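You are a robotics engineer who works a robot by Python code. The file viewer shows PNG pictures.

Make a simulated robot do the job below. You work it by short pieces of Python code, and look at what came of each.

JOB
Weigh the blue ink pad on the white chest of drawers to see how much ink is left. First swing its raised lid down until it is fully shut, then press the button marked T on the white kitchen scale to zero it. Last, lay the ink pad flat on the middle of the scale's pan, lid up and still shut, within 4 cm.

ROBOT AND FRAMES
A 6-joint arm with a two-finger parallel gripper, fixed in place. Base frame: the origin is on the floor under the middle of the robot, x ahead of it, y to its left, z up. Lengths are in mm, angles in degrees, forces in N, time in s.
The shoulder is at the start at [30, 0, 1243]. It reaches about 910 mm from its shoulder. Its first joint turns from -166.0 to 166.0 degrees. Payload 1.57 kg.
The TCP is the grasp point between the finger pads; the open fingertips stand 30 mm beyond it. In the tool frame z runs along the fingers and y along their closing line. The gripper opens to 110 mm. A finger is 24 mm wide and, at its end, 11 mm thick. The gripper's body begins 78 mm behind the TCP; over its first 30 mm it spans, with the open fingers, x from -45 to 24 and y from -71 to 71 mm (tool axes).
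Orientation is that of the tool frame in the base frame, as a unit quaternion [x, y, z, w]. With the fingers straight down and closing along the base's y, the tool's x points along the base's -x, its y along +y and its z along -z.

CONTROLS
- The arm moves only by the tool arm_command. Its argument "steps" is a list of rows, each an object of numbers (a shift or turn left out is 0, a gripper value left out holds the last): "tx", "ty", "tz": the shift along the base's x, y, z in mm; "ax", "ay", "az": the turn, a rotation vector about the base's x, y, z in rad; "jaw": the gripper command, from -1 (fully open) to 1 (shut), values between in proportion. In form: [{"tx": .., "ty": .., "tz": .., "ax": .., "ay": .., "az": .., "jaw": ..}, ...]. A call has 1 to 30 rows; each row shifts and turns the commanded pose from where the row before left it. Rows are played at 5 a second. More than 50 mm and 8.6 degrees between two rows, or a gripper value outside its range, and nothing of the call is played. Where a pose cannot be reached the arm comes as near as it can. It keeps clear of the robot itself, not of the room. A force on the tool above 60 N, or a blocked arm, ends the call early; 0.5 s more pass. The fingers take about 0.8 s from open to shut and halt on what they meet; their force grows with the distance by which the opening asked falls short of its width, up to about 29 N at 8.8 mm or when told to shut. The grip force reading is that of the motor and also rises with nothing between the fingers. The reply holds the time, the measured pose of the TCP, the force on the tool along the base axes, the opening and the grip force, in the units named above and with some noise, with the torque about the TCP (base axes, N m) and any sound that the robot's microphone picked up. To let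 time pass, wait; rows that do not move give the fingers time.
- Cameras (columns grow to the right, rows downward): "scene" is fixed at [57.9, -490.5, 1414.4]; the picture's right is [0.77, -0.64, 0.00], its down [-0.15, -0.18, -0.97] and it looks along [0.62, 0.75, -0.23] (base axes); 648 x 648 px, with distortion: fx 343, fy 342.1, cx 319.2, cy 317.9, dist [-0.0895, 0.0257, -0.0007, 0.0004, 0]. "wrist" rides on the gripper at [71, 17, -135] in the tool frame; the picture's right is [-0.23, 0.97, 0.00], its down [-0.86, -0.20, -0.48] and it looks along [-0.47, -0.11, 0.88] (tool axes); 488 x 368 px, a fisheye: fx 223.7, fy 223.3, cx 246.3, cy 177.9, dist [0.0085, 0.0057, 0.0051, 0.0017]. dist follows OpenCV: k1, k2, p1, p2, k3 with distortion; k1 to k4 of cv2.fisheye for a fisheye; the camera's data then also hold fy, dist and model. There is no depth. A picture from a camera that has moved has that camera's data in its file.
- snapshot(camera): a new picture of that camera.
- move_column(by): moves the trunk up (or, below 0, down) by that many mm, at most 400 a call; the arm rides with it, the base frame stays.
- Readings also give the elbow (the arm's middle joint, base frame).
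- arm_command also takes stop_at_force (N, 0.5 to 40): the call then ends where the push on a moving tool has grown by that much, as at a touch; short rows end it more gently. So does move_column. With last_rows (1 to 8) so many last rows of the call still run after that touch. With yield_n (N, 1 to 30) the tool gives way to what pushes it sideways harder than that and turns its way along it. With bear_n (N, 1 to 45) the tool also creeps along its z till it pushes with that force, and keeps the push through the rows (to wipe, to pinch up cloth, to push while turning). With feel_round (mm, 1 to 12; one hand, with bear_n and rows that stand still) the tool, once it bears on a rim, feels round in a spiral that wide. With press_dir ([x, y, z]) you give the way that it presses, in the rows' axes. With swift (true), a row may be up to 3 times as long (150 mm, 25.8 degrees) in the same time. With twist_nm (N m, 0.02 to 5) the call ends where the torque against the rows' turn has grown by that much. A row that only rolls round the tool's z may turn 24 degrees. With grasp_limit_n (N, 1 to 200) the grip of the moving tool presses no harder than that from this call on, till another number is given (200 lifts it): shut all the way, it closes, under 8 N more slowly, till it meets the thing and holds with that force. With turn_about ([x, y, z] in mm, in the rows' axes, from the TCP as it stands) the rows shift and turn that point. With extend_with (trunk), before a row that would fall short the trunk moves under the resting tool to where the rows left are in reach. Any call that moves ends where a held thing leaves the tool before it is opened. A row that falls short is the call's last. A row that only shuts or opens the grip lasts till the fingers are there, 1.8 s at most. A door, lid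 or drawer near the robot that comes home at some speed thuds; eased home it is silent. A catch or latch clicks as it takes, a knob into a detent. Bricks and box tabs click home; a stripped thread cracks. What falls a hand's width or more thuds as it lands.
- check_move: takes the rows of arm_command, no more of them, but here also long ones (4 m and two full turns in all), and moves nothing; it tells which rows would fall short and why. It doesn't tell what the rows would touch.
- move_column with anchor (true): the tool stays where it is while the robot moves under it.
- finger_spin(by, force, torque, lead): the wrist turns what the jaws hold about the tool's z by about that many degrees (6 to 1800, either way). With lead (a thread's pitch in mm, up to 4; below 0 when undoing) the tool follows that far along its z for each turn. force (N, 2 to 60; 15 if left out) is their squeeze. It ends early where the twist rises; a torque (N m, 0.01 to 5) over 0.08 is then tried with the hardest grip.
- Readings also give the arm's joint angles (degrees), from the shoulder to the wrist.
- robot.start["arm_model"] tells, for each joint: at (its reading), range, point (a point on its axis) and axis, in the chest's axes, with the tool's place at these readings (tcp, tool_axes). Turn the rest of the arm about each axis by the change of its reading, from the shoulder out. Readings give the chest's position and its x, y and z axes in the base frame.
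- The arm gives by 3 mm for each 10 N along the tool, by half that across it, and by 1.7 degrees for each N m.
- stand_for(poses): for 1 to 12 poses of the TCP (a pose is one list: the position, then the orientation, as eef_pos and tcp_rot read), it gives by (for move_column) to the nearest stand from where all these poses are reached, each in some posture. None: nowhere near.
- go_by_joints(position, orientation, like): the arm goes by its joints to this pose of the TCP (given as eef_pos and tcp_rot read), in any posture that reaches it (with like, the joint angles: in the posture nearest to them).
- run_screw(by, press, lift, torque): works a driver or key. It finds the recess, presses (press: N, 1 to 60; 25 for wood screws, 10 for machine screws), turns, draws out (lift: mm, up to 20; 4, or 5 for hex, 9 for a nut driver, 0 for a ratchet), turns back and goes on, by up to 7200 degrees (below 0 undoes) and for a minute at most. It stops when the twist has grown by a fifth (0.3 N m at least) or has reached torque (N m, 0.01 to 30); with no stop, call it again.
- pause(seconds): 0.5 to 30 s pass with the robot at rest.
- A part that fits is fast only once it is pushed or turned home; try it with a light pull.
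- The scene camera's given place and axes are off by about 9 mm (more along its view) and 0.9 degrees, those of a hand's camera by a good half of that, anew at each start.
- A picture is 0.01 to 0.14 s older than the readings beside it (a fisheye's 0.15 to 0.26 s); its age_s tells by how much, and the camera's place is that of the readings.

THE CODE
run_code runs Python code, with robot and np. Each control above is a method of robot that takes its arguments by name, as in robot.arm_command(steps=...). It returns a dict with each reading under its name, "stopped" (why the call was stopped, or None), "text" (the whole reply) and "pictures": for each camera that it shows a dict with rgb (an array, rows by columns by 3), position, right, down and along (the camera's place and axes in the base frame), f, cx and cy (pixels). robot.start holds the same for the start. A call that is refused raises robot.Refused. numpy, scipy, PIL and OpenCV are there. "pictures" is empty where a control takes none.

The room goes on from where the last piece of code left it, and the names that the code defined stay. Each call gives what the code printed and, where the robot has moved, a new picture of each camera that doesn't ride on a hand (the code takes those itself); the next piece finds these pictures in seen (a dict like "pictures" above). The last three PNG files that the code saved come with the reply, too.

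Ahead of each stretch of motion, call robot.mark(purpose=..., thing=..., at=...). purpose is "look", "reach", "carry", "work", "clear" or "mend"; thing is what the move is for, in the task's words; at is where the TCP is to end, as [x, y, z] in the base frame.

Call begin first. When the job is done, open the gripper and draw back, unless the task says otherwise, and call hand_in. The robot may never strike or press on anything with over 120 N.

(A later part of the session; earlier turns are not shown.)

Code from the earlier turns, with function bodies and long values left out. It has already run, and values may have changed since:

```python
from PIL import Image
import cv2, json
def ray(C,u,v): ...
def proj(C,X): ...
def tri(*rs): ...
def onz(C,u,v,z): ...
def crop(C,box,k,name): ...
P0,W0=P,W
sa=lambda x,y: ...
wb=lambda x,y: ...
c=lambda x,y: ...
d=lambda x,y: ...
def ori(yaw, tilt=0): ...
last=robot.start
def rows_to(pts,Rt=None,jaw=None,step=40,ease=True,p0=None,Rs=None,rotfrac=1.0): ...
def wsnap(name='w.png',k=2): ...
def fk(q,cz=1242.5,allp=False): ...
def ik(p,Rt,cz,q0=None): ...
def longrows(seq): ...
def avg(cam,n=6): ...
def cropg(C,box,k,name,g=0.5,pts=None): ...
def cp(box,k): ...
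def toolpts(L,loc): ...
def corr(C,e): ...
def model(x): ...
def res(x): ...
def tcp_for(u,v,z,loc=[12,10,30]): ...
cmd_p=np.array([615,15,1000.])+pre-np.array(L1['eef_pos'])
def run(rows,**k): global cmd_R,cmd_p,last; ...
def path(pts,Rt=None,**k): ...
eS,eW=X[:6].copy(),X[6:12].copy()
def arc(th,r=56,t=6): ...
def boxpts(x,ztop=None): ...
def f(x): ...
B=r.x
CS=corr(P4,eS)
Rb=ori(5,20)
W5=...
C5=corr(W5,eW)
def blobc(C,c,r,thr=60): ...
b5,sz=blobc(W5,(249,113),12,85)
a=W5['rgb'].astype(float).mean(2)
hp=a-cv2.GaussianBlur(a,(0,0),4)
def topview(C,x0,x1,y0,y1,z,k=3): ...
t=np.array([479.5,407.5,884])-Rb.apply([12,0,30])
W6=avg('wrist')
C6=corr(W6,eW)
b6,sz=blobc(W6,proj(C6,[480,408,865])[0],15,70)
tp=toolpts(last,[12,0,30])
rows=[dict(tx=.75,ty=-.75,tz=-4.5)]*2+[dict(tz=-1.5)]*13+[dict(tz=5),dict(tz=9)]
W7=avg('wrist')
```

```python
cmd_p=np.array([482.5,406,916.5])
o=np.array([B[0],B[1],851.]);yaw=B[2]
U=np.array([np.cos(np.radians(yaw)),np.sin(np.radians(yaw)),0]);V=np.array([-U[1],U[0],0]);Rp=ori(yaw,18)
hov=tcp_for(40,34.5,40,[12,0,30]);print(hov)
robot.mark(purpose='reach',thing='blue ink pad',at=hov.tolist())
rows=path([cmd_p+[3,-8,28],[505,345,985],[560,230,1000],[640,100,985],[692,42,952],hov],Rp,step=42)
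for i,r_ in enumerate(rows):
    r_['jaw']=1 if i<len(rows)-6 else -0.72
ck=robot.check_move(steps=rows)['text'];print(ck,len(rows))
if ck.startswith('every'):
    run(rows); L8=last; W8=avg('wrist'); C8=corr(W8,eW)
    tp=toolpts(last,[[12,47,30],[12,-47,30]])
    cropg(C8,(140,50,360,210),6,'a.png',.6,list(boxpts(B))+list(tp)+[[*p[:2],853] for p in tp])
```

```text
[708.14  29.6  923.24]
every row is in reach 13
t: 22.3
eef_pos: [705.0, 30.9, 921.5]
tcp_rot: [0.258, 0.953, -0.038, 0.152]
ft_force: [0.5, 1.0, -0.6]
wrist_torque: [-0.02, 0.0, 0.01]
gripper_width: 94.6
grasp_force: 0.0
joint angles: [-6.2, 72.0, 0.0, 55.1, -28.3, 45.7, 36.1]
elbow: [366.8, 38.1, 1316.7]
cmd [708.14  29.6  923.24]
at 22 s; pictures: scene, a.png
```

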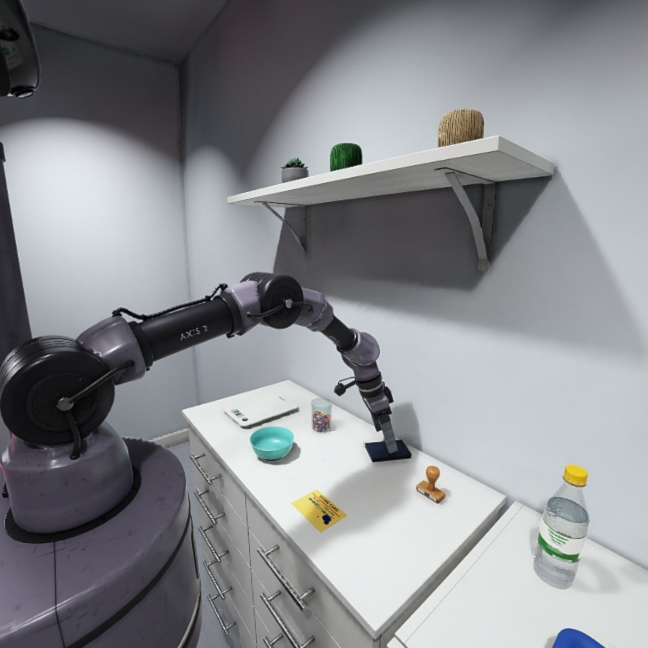

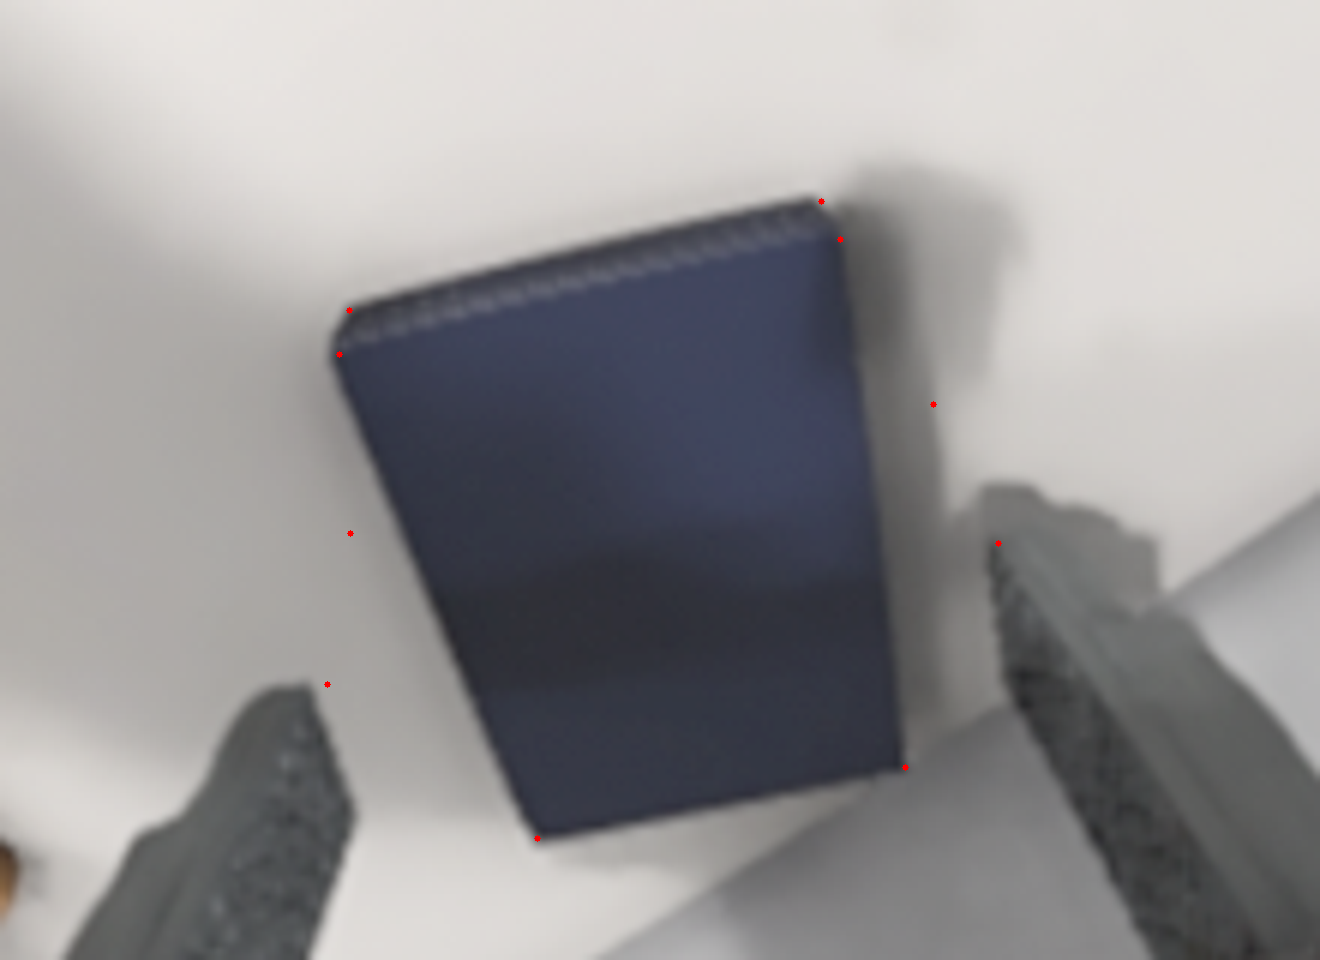

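```python
g=tcp_for(44.5,35,2.8,[12,0,30])
robot.mark(purpose='reach',thing='blue ink pad',at=g.tolist())
run(path([g],step=5),stop_at_force=5); print(toolpts(last,[[12,47,30],[12,-47,30]]))
W9=avg('wrist');cropg(corr(W9,eW),(140,70,360,230),6,'a.png',.6,boxpts(B))
```

```text
t: 24.4
eef_pos: [710.1, 26.4, 882.7]
tcp_rot: [0.258, 0.954, -0.039, 0.151]
ft_force: [-0.6, 0.2, 0.7]
wrist_torque: [0.0, -0.02, -0.01]
gripper_width: 94.6
grasp_force: 0.1
joint angles: [-5.9, 78.8, 0.0, 48.0, -28.3, 45.9, 35.5]
elbow: [369.6, 36.1, 1274.1]
cmd [712.27  27.75 886.04]
[[731.94  68.2  850.63]
 [684.61 -13.01 850.3 ]]
at 24 s; pictures: scene, a.png
```

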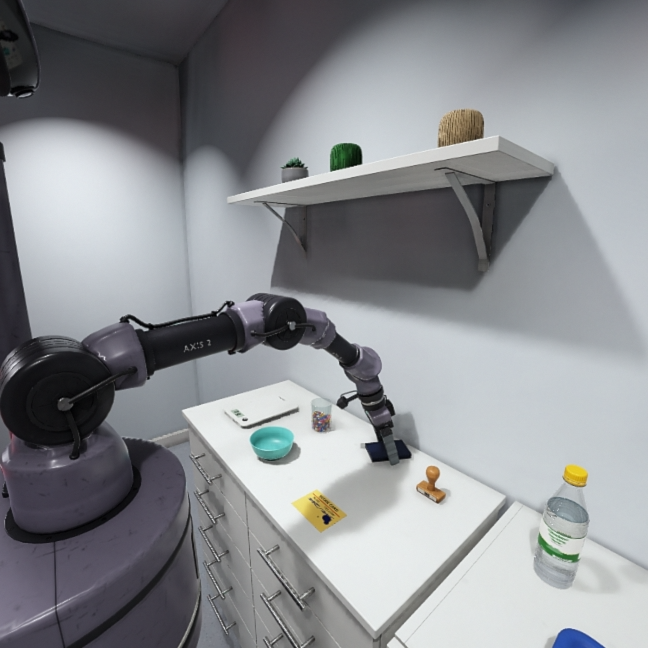

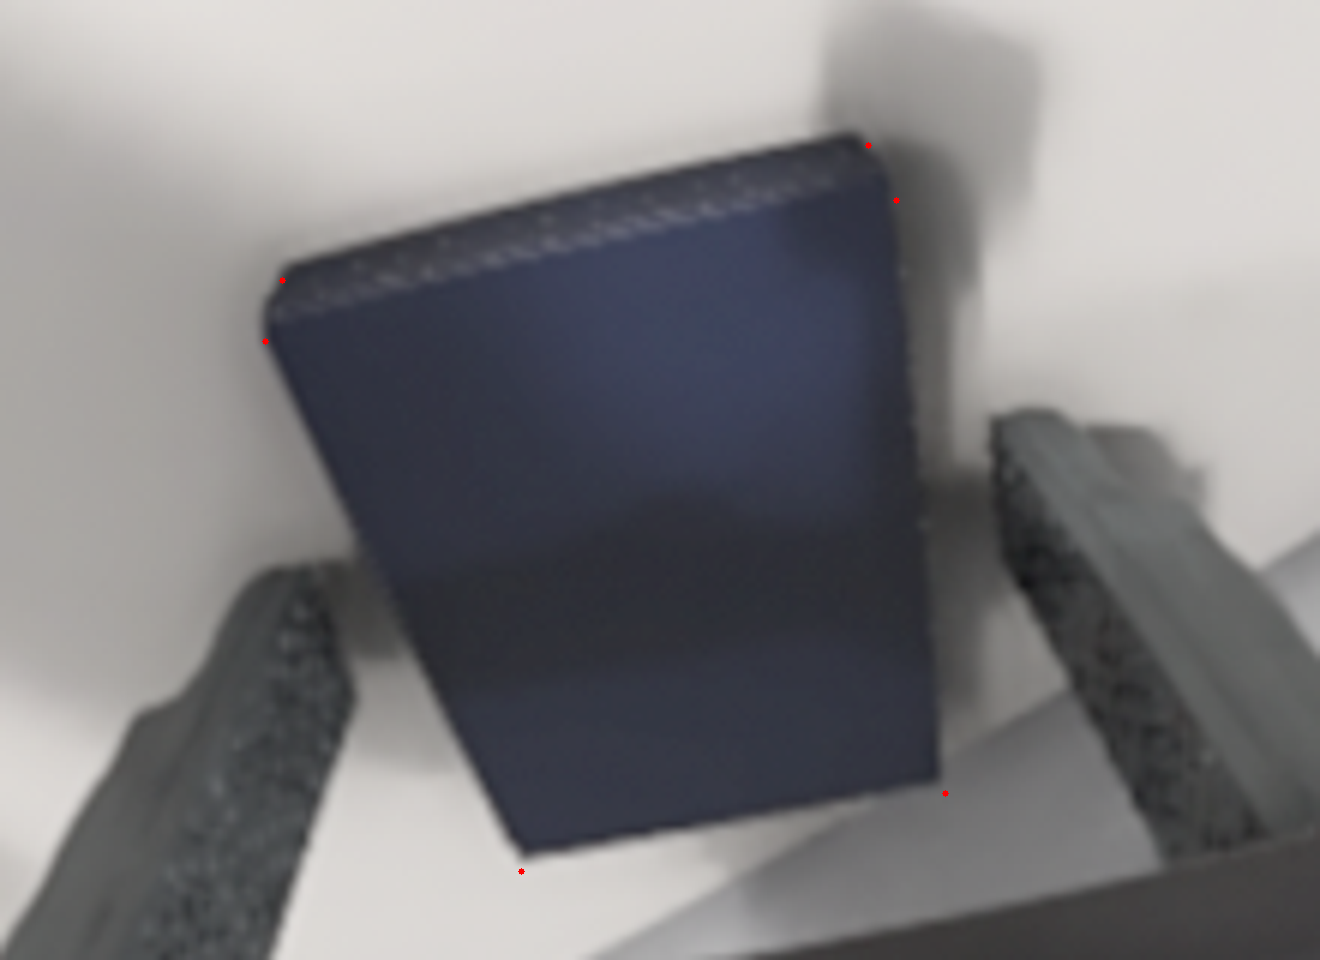

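```python
run([dict(jaw=1)],grasp_limit_n=18); Lg=last
if 62<last['gripper_width']<76:
    up=cmd_p+[-10,4,40]
    robot.mark(purpose='carry',thing='blue ink pad',at=[570,460,903])
    run(path([cmd_p+[-1,0,12],up],step=14))
W10=avg('wrist');cropg(W10,(140,70,360,230),6,'a.png',.6)
cropg(avg('scene'),(345,405,435,480),12,'b.png',.6)
```

```text
t: 25.8
eef_pos: [710.1, 26.5, 882.7]
tcp_rot: [0.258, 0.954, -0.039, 0.151]
ft_force: [-0.2, 0.3, 0.3]
mean force: [0.19, -0.28, -0.14]
wrist_torque: [-0.01, 0.0, -0.04]
gripper_width: 72.8
grasp_force: 16.3
joint angles: [-5.9, 78.8, 0.0, 48.1, -28.3, 45.9, 35.5]
elbow: [369.6, 36.1, 1274.1]
cmd [712.27  27.75 886.04]
t: 27.1
eef_pos: [701.3, 30.8, 922.7]
tcp_rot: [0.258, 0.954, -0.039, 0.151]
ft_force: [0.6, 0.6, 0.1]
wrist_torque: [0.0, 0.06, -0.01]
gripper_width: 72.4
grasp_force: 16.3
joint angles: [-6.3, 71.2, 0.0, 56.5, -28.5, 45.0, 36.7]
elbow: [361.8, 34.9, 1321.4]
cmd [702.27  31.75 926.04]
at 27 s; pictures: scene, a.png, b.png
```

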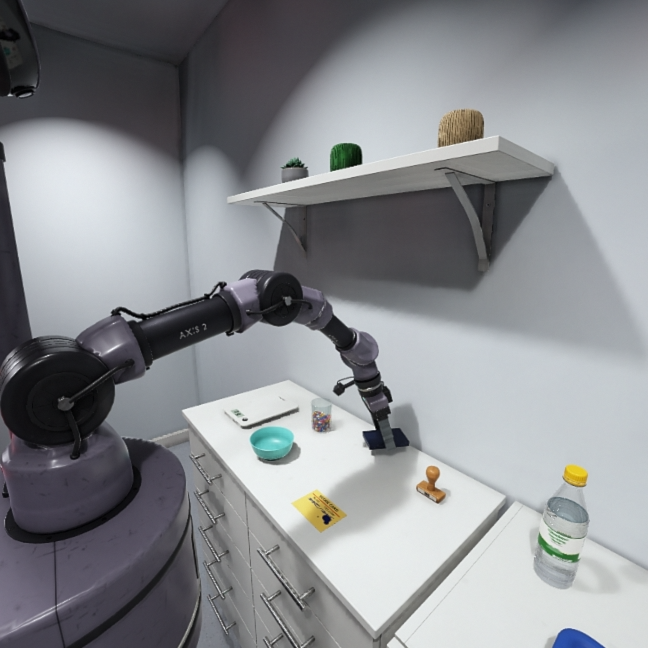

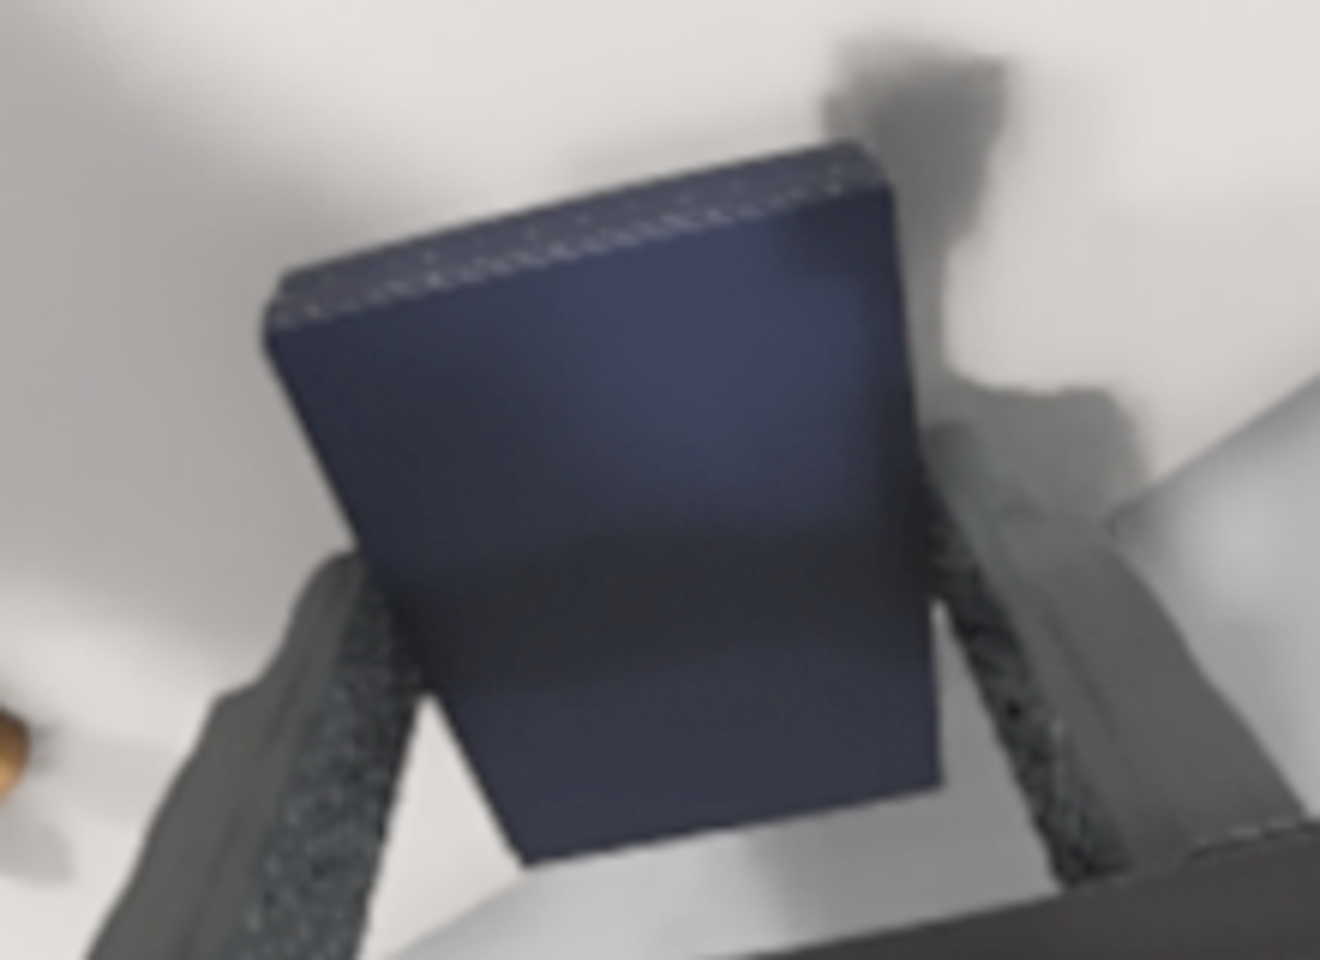

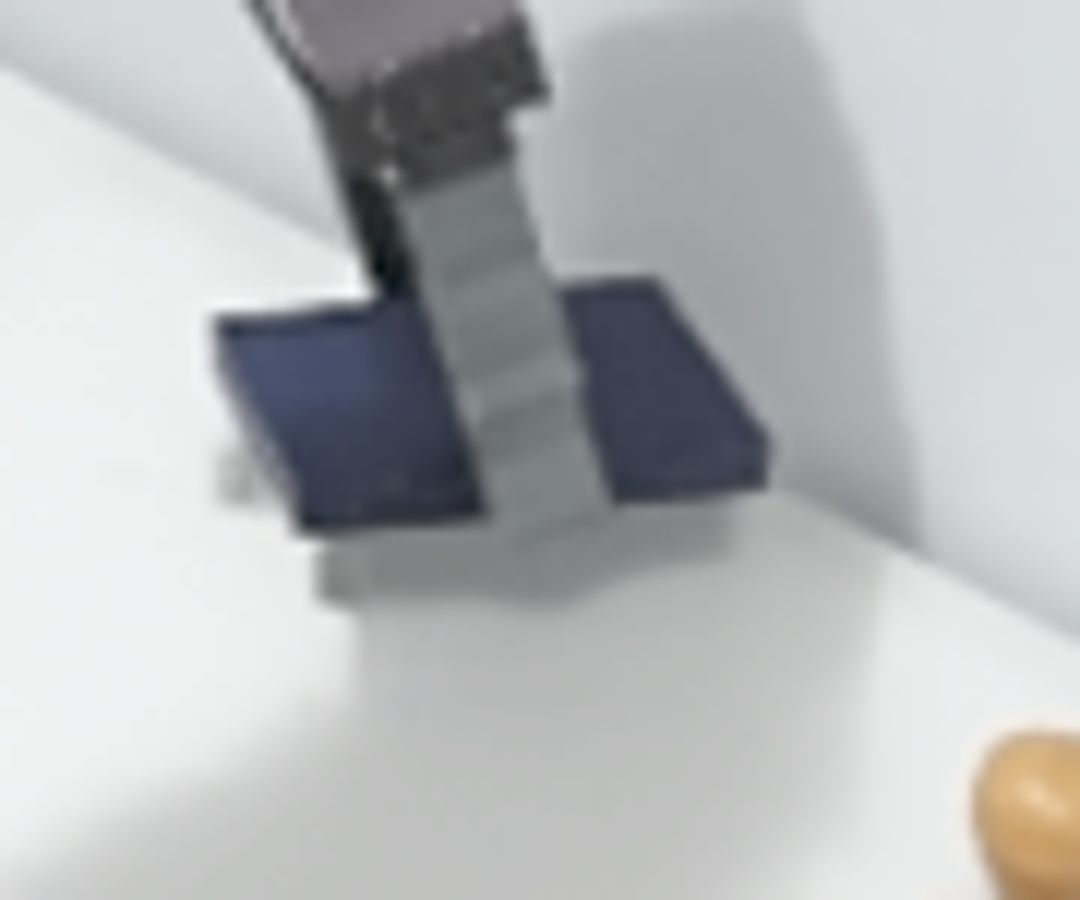

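```python
a5=cp((210,70),6)
print([onz(C5,*a5(*p),869) for p in [(500,95),(90,380),(900,410),(620,815),(520,790),(545,218)]])
Rl=ori(2,18); place=np.array([558,459,903.]); hov=place+[0,0,28]
print(ik(place,Rl,1242.5))
rows=path([[680,52,962],[625,125,998],[560,230,1008],[548,330,1000],[552,415,972],[557,452,945],hov],Rl,step=36)
ck=robot.check_move(steps=rows+[dict(tz=-36)])['text'];print(ck,len(rows))
if ck.startswith('every'):
    robot.mark(purpose='carry',thing='blue ink pad',at=place.tolist())
    run(rows); W11=avg('wrist'); C11=corr(W11,eW)
    cropg(W11,(0,0,488,368),2,'w.png',1)
    Image.fromarray(topview(C11,430,710,340,560,869)).save('c.png')
```

```text
[array([451.8, 453.4, 869. ]), array([497.9, 378.7, 869. ]), array([530. , 542.6, 869. ]), array([666.5, 493.4, 869. ]), array([646.4, 463.5, 869. ]), array([476.3, 461.4, 869. ])]
(array([-45.,  83.,   0.,  34., -32.,  59.,  36.]), np.float64(0.0))
every row is in reach 16
t: 30.9
eef_pos: [558.7, 456.7, 925.7]
tcp_rot: [-0.02, 0.987, 0.009, 0.157]
ft_force: [-0.1, 0.4, -1.2]
wrist_torque: [0.03, 0.02, 0.0]
gripper_width: 72.7
grasp_force: 17.0
joint angles: [-45.0, 78.2, 0.0, 40.5, -30.9, 56.6, 36.8]
elbow: [274.0, 243.1, 1279.0]
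cmd [558. 459. 931.]
at 31 s; pictures: scene, w.png, c.png
```

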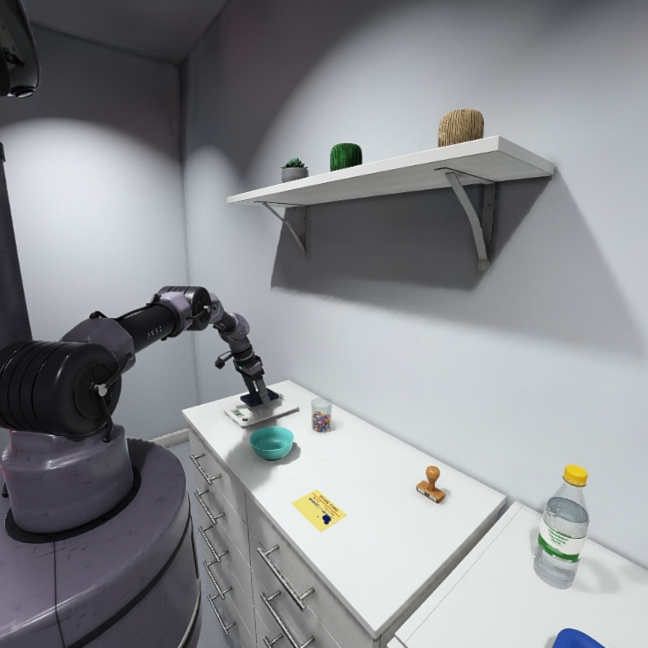

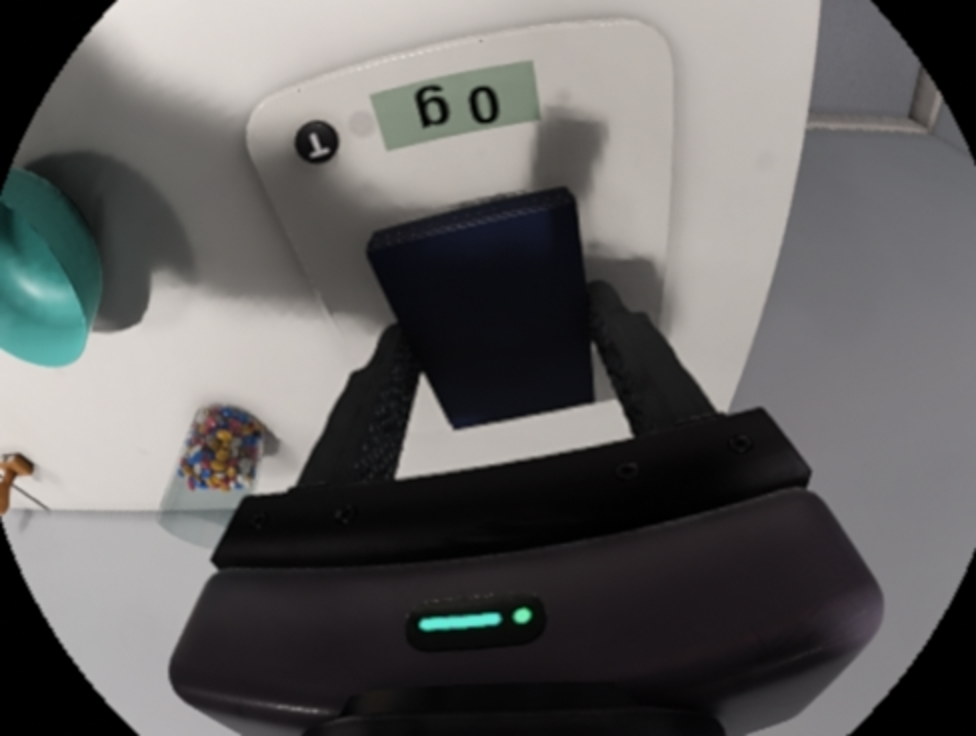

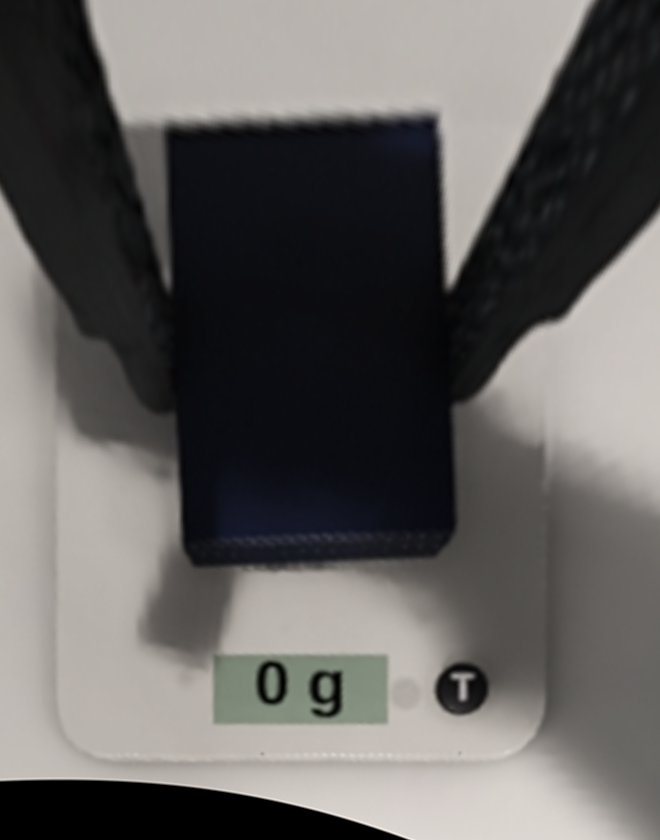

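```python
robot.mark(purpose='carry',thing='blue ink pad',at=[561,459,902])
rows=[dict(tx=.6,ty=.5,tz=-4.5)]*4+[dict(tz=-1.3)]*12
run(rows,stop_at_force=3); L12=last
W12=avg('wrist');cropg(W12,(100,0,400,240),4,'a.png',.7)
```

```text
t: 34.2
eef_pos: [559.2, 460.4, 900.4]
tcp_rot: [-0.02, 0.987, 0.008, 0.157]
ft_force: [-0.3, -0.1, 0.8]
wrist_torque: [-0.06, -0.01, 0.02]
gripper_width: 72.7
grasp_force: 16.6
joint angles: [-45.0, 83.7, 0.0, 33.6, -31.1, 58.3, 35.8]
elbow: [269.5, 244.7, 1242.6]
stopped in row 14: the force on the tool changed by as much as was asked; the commanded pose now lies on the row's line, as far along as the tool got
STOPPED stopped in row 14: the force on the tool changed by as much as was asked; the commanded pose now lies on the row's line, as far along as the tool got
cmd [559.2 460.4 900.4]
at 34 s; pictures: scene, a.png
```

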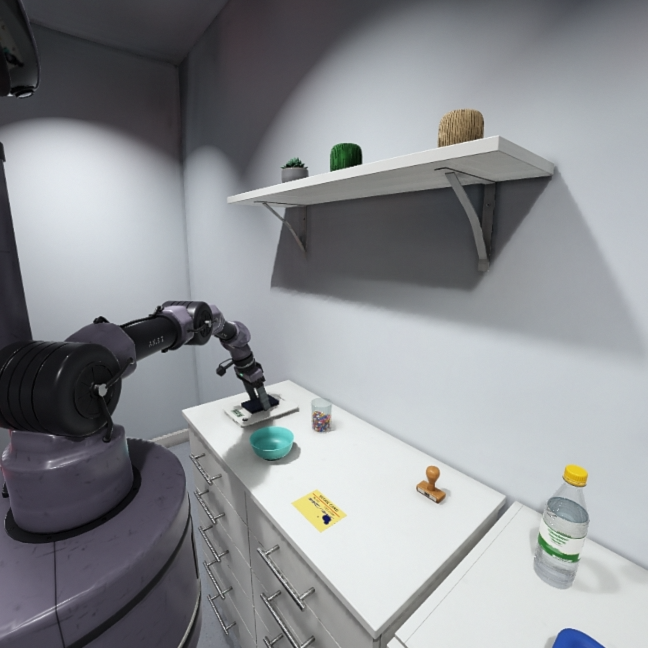

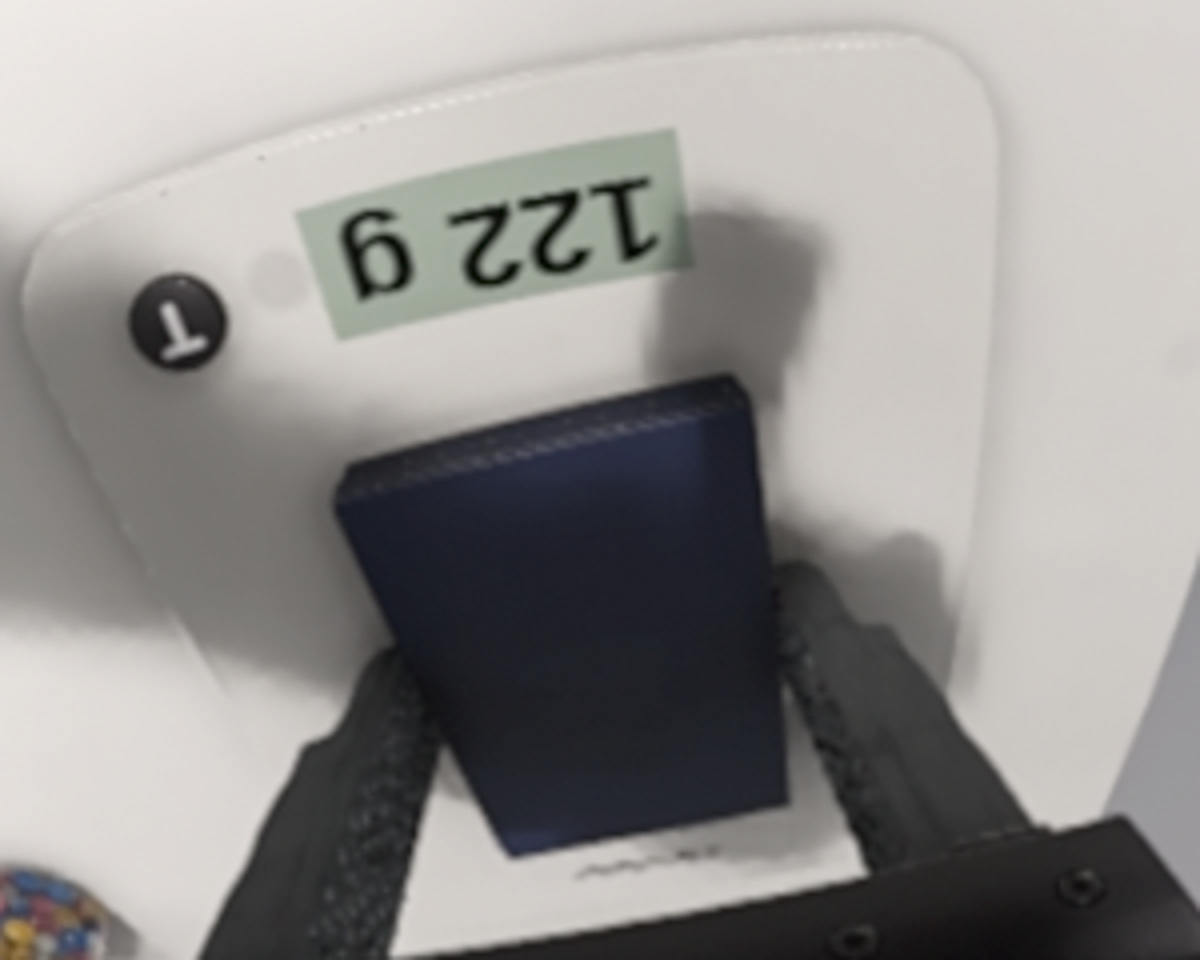

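```python
away=cmd_p+[-65,-20,120]
robot.mark(purpose='clear',thing='blue ink pad',at=away.tolist())
run([dict(jaw=-1)]+path([cmd_p+[-8,0,32],away],step=28))
W13=avg('wrist');C13=corr(W13,eW);cropg(W13,(150,60,400,250),5,'a.png',.7)
Image.fromarray(np.hstack([topview(C13,430,710,340,560,868),topview(C13,430,710,340,560,883)])).save('c.png')
cropg(avg('scene'),(215,380,315,435),12,'b.png',.8)
```

```text
t: 36.5
eef_pos: [493.8, 440.5, 1021.8]
tcp_rot: [-0.02, 0.987, 0.009, 0.158]
ft_force: [0.1, 0.0, -0.3]
wrist_torque: [-0.01, -0.03, 0.01]
gripper_width: 109.8
grasp_force: 0.0
joint angles: [-48.1, 55.8, 0.0, 69.7, -31.7, 49.7, 45.1]
elbow: [232.1, 224.5, 1406.7]
cmd [ 494.2  440.4 1020.4]
at 37 s; pictures: scene, a.png, c.png, b.png
```

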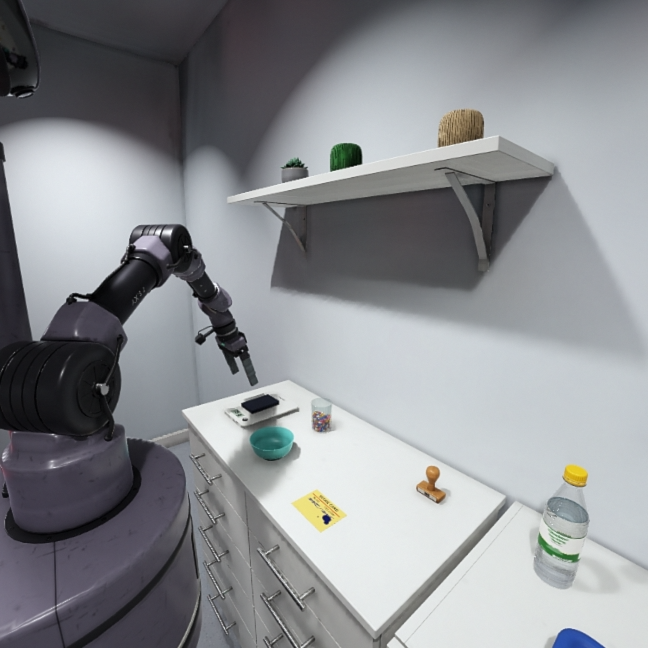

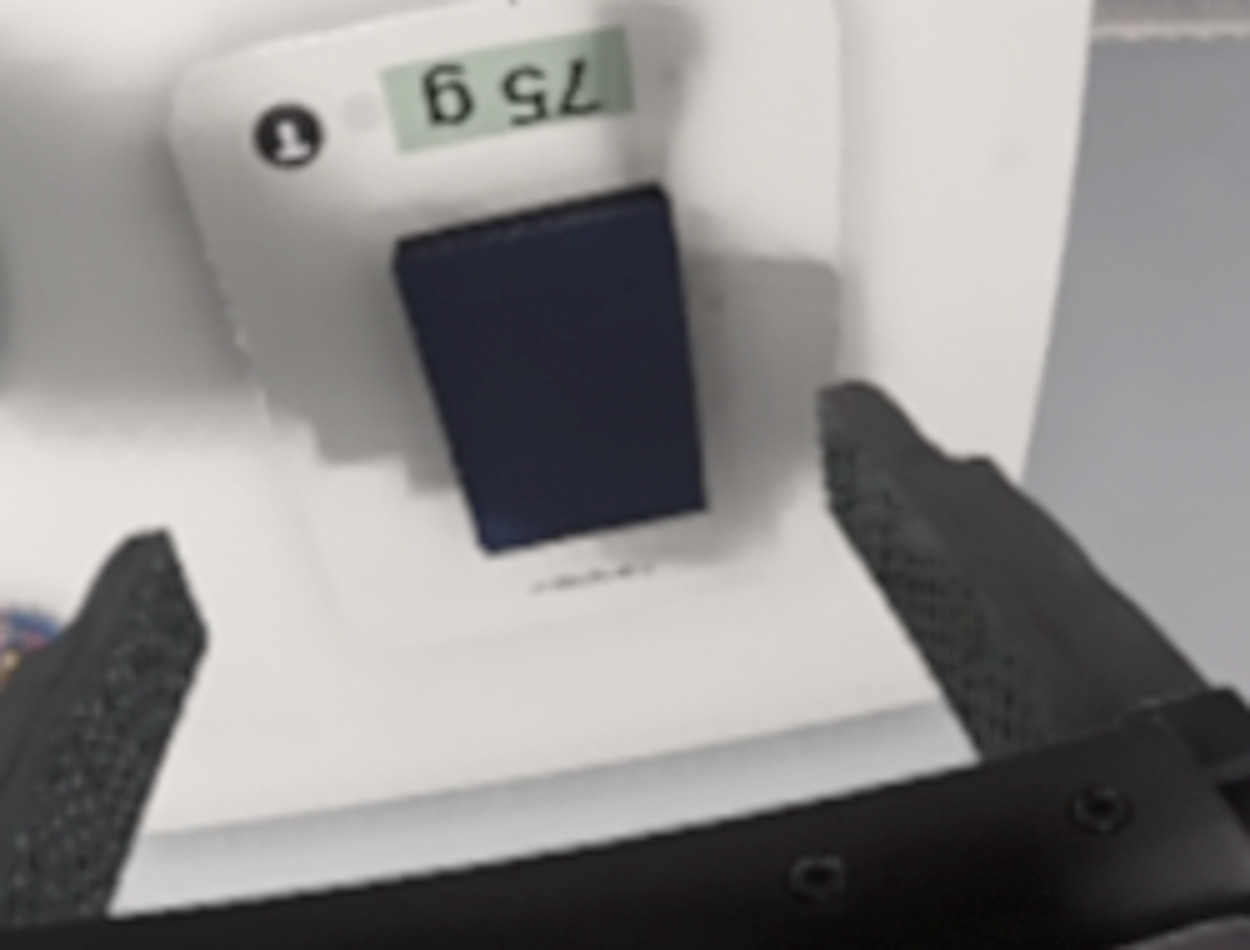

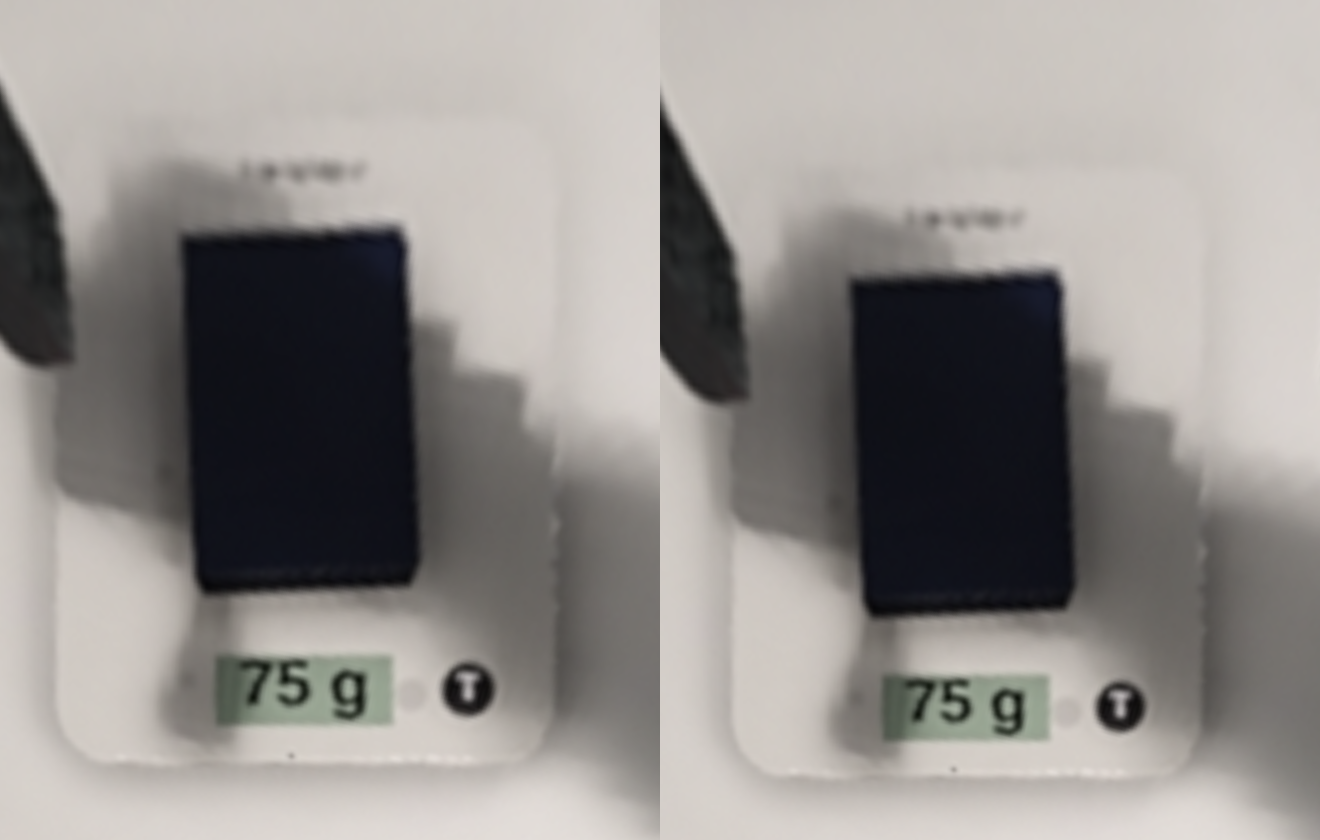

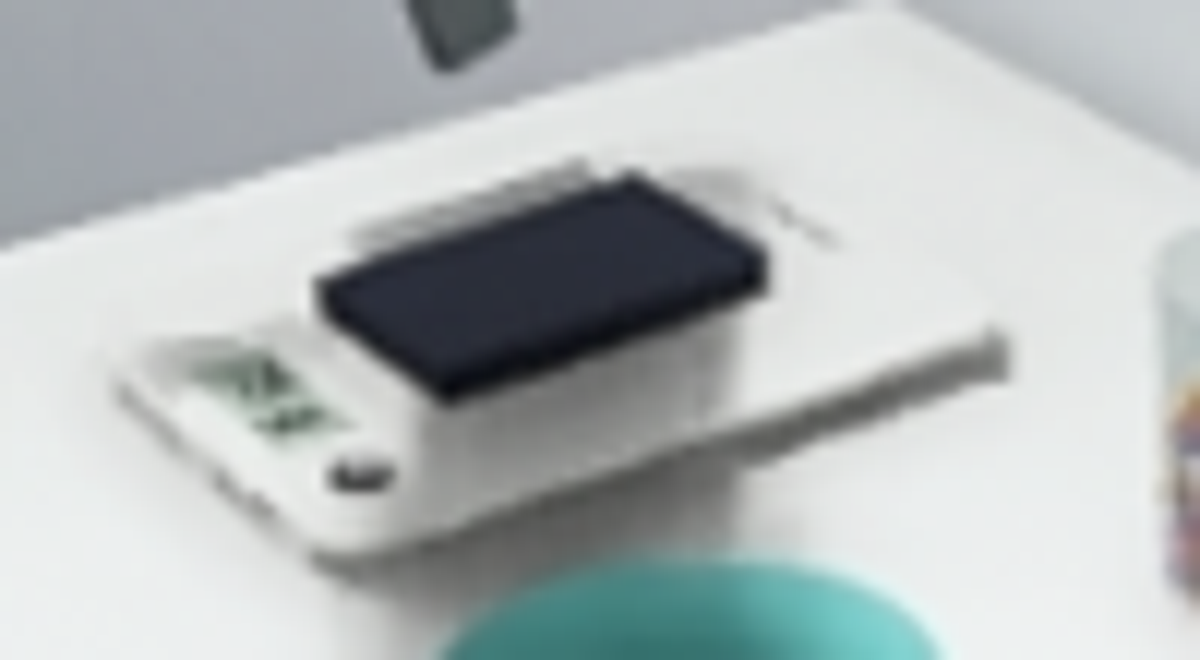

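Request:
hand_in()

```text
Handed in.
```

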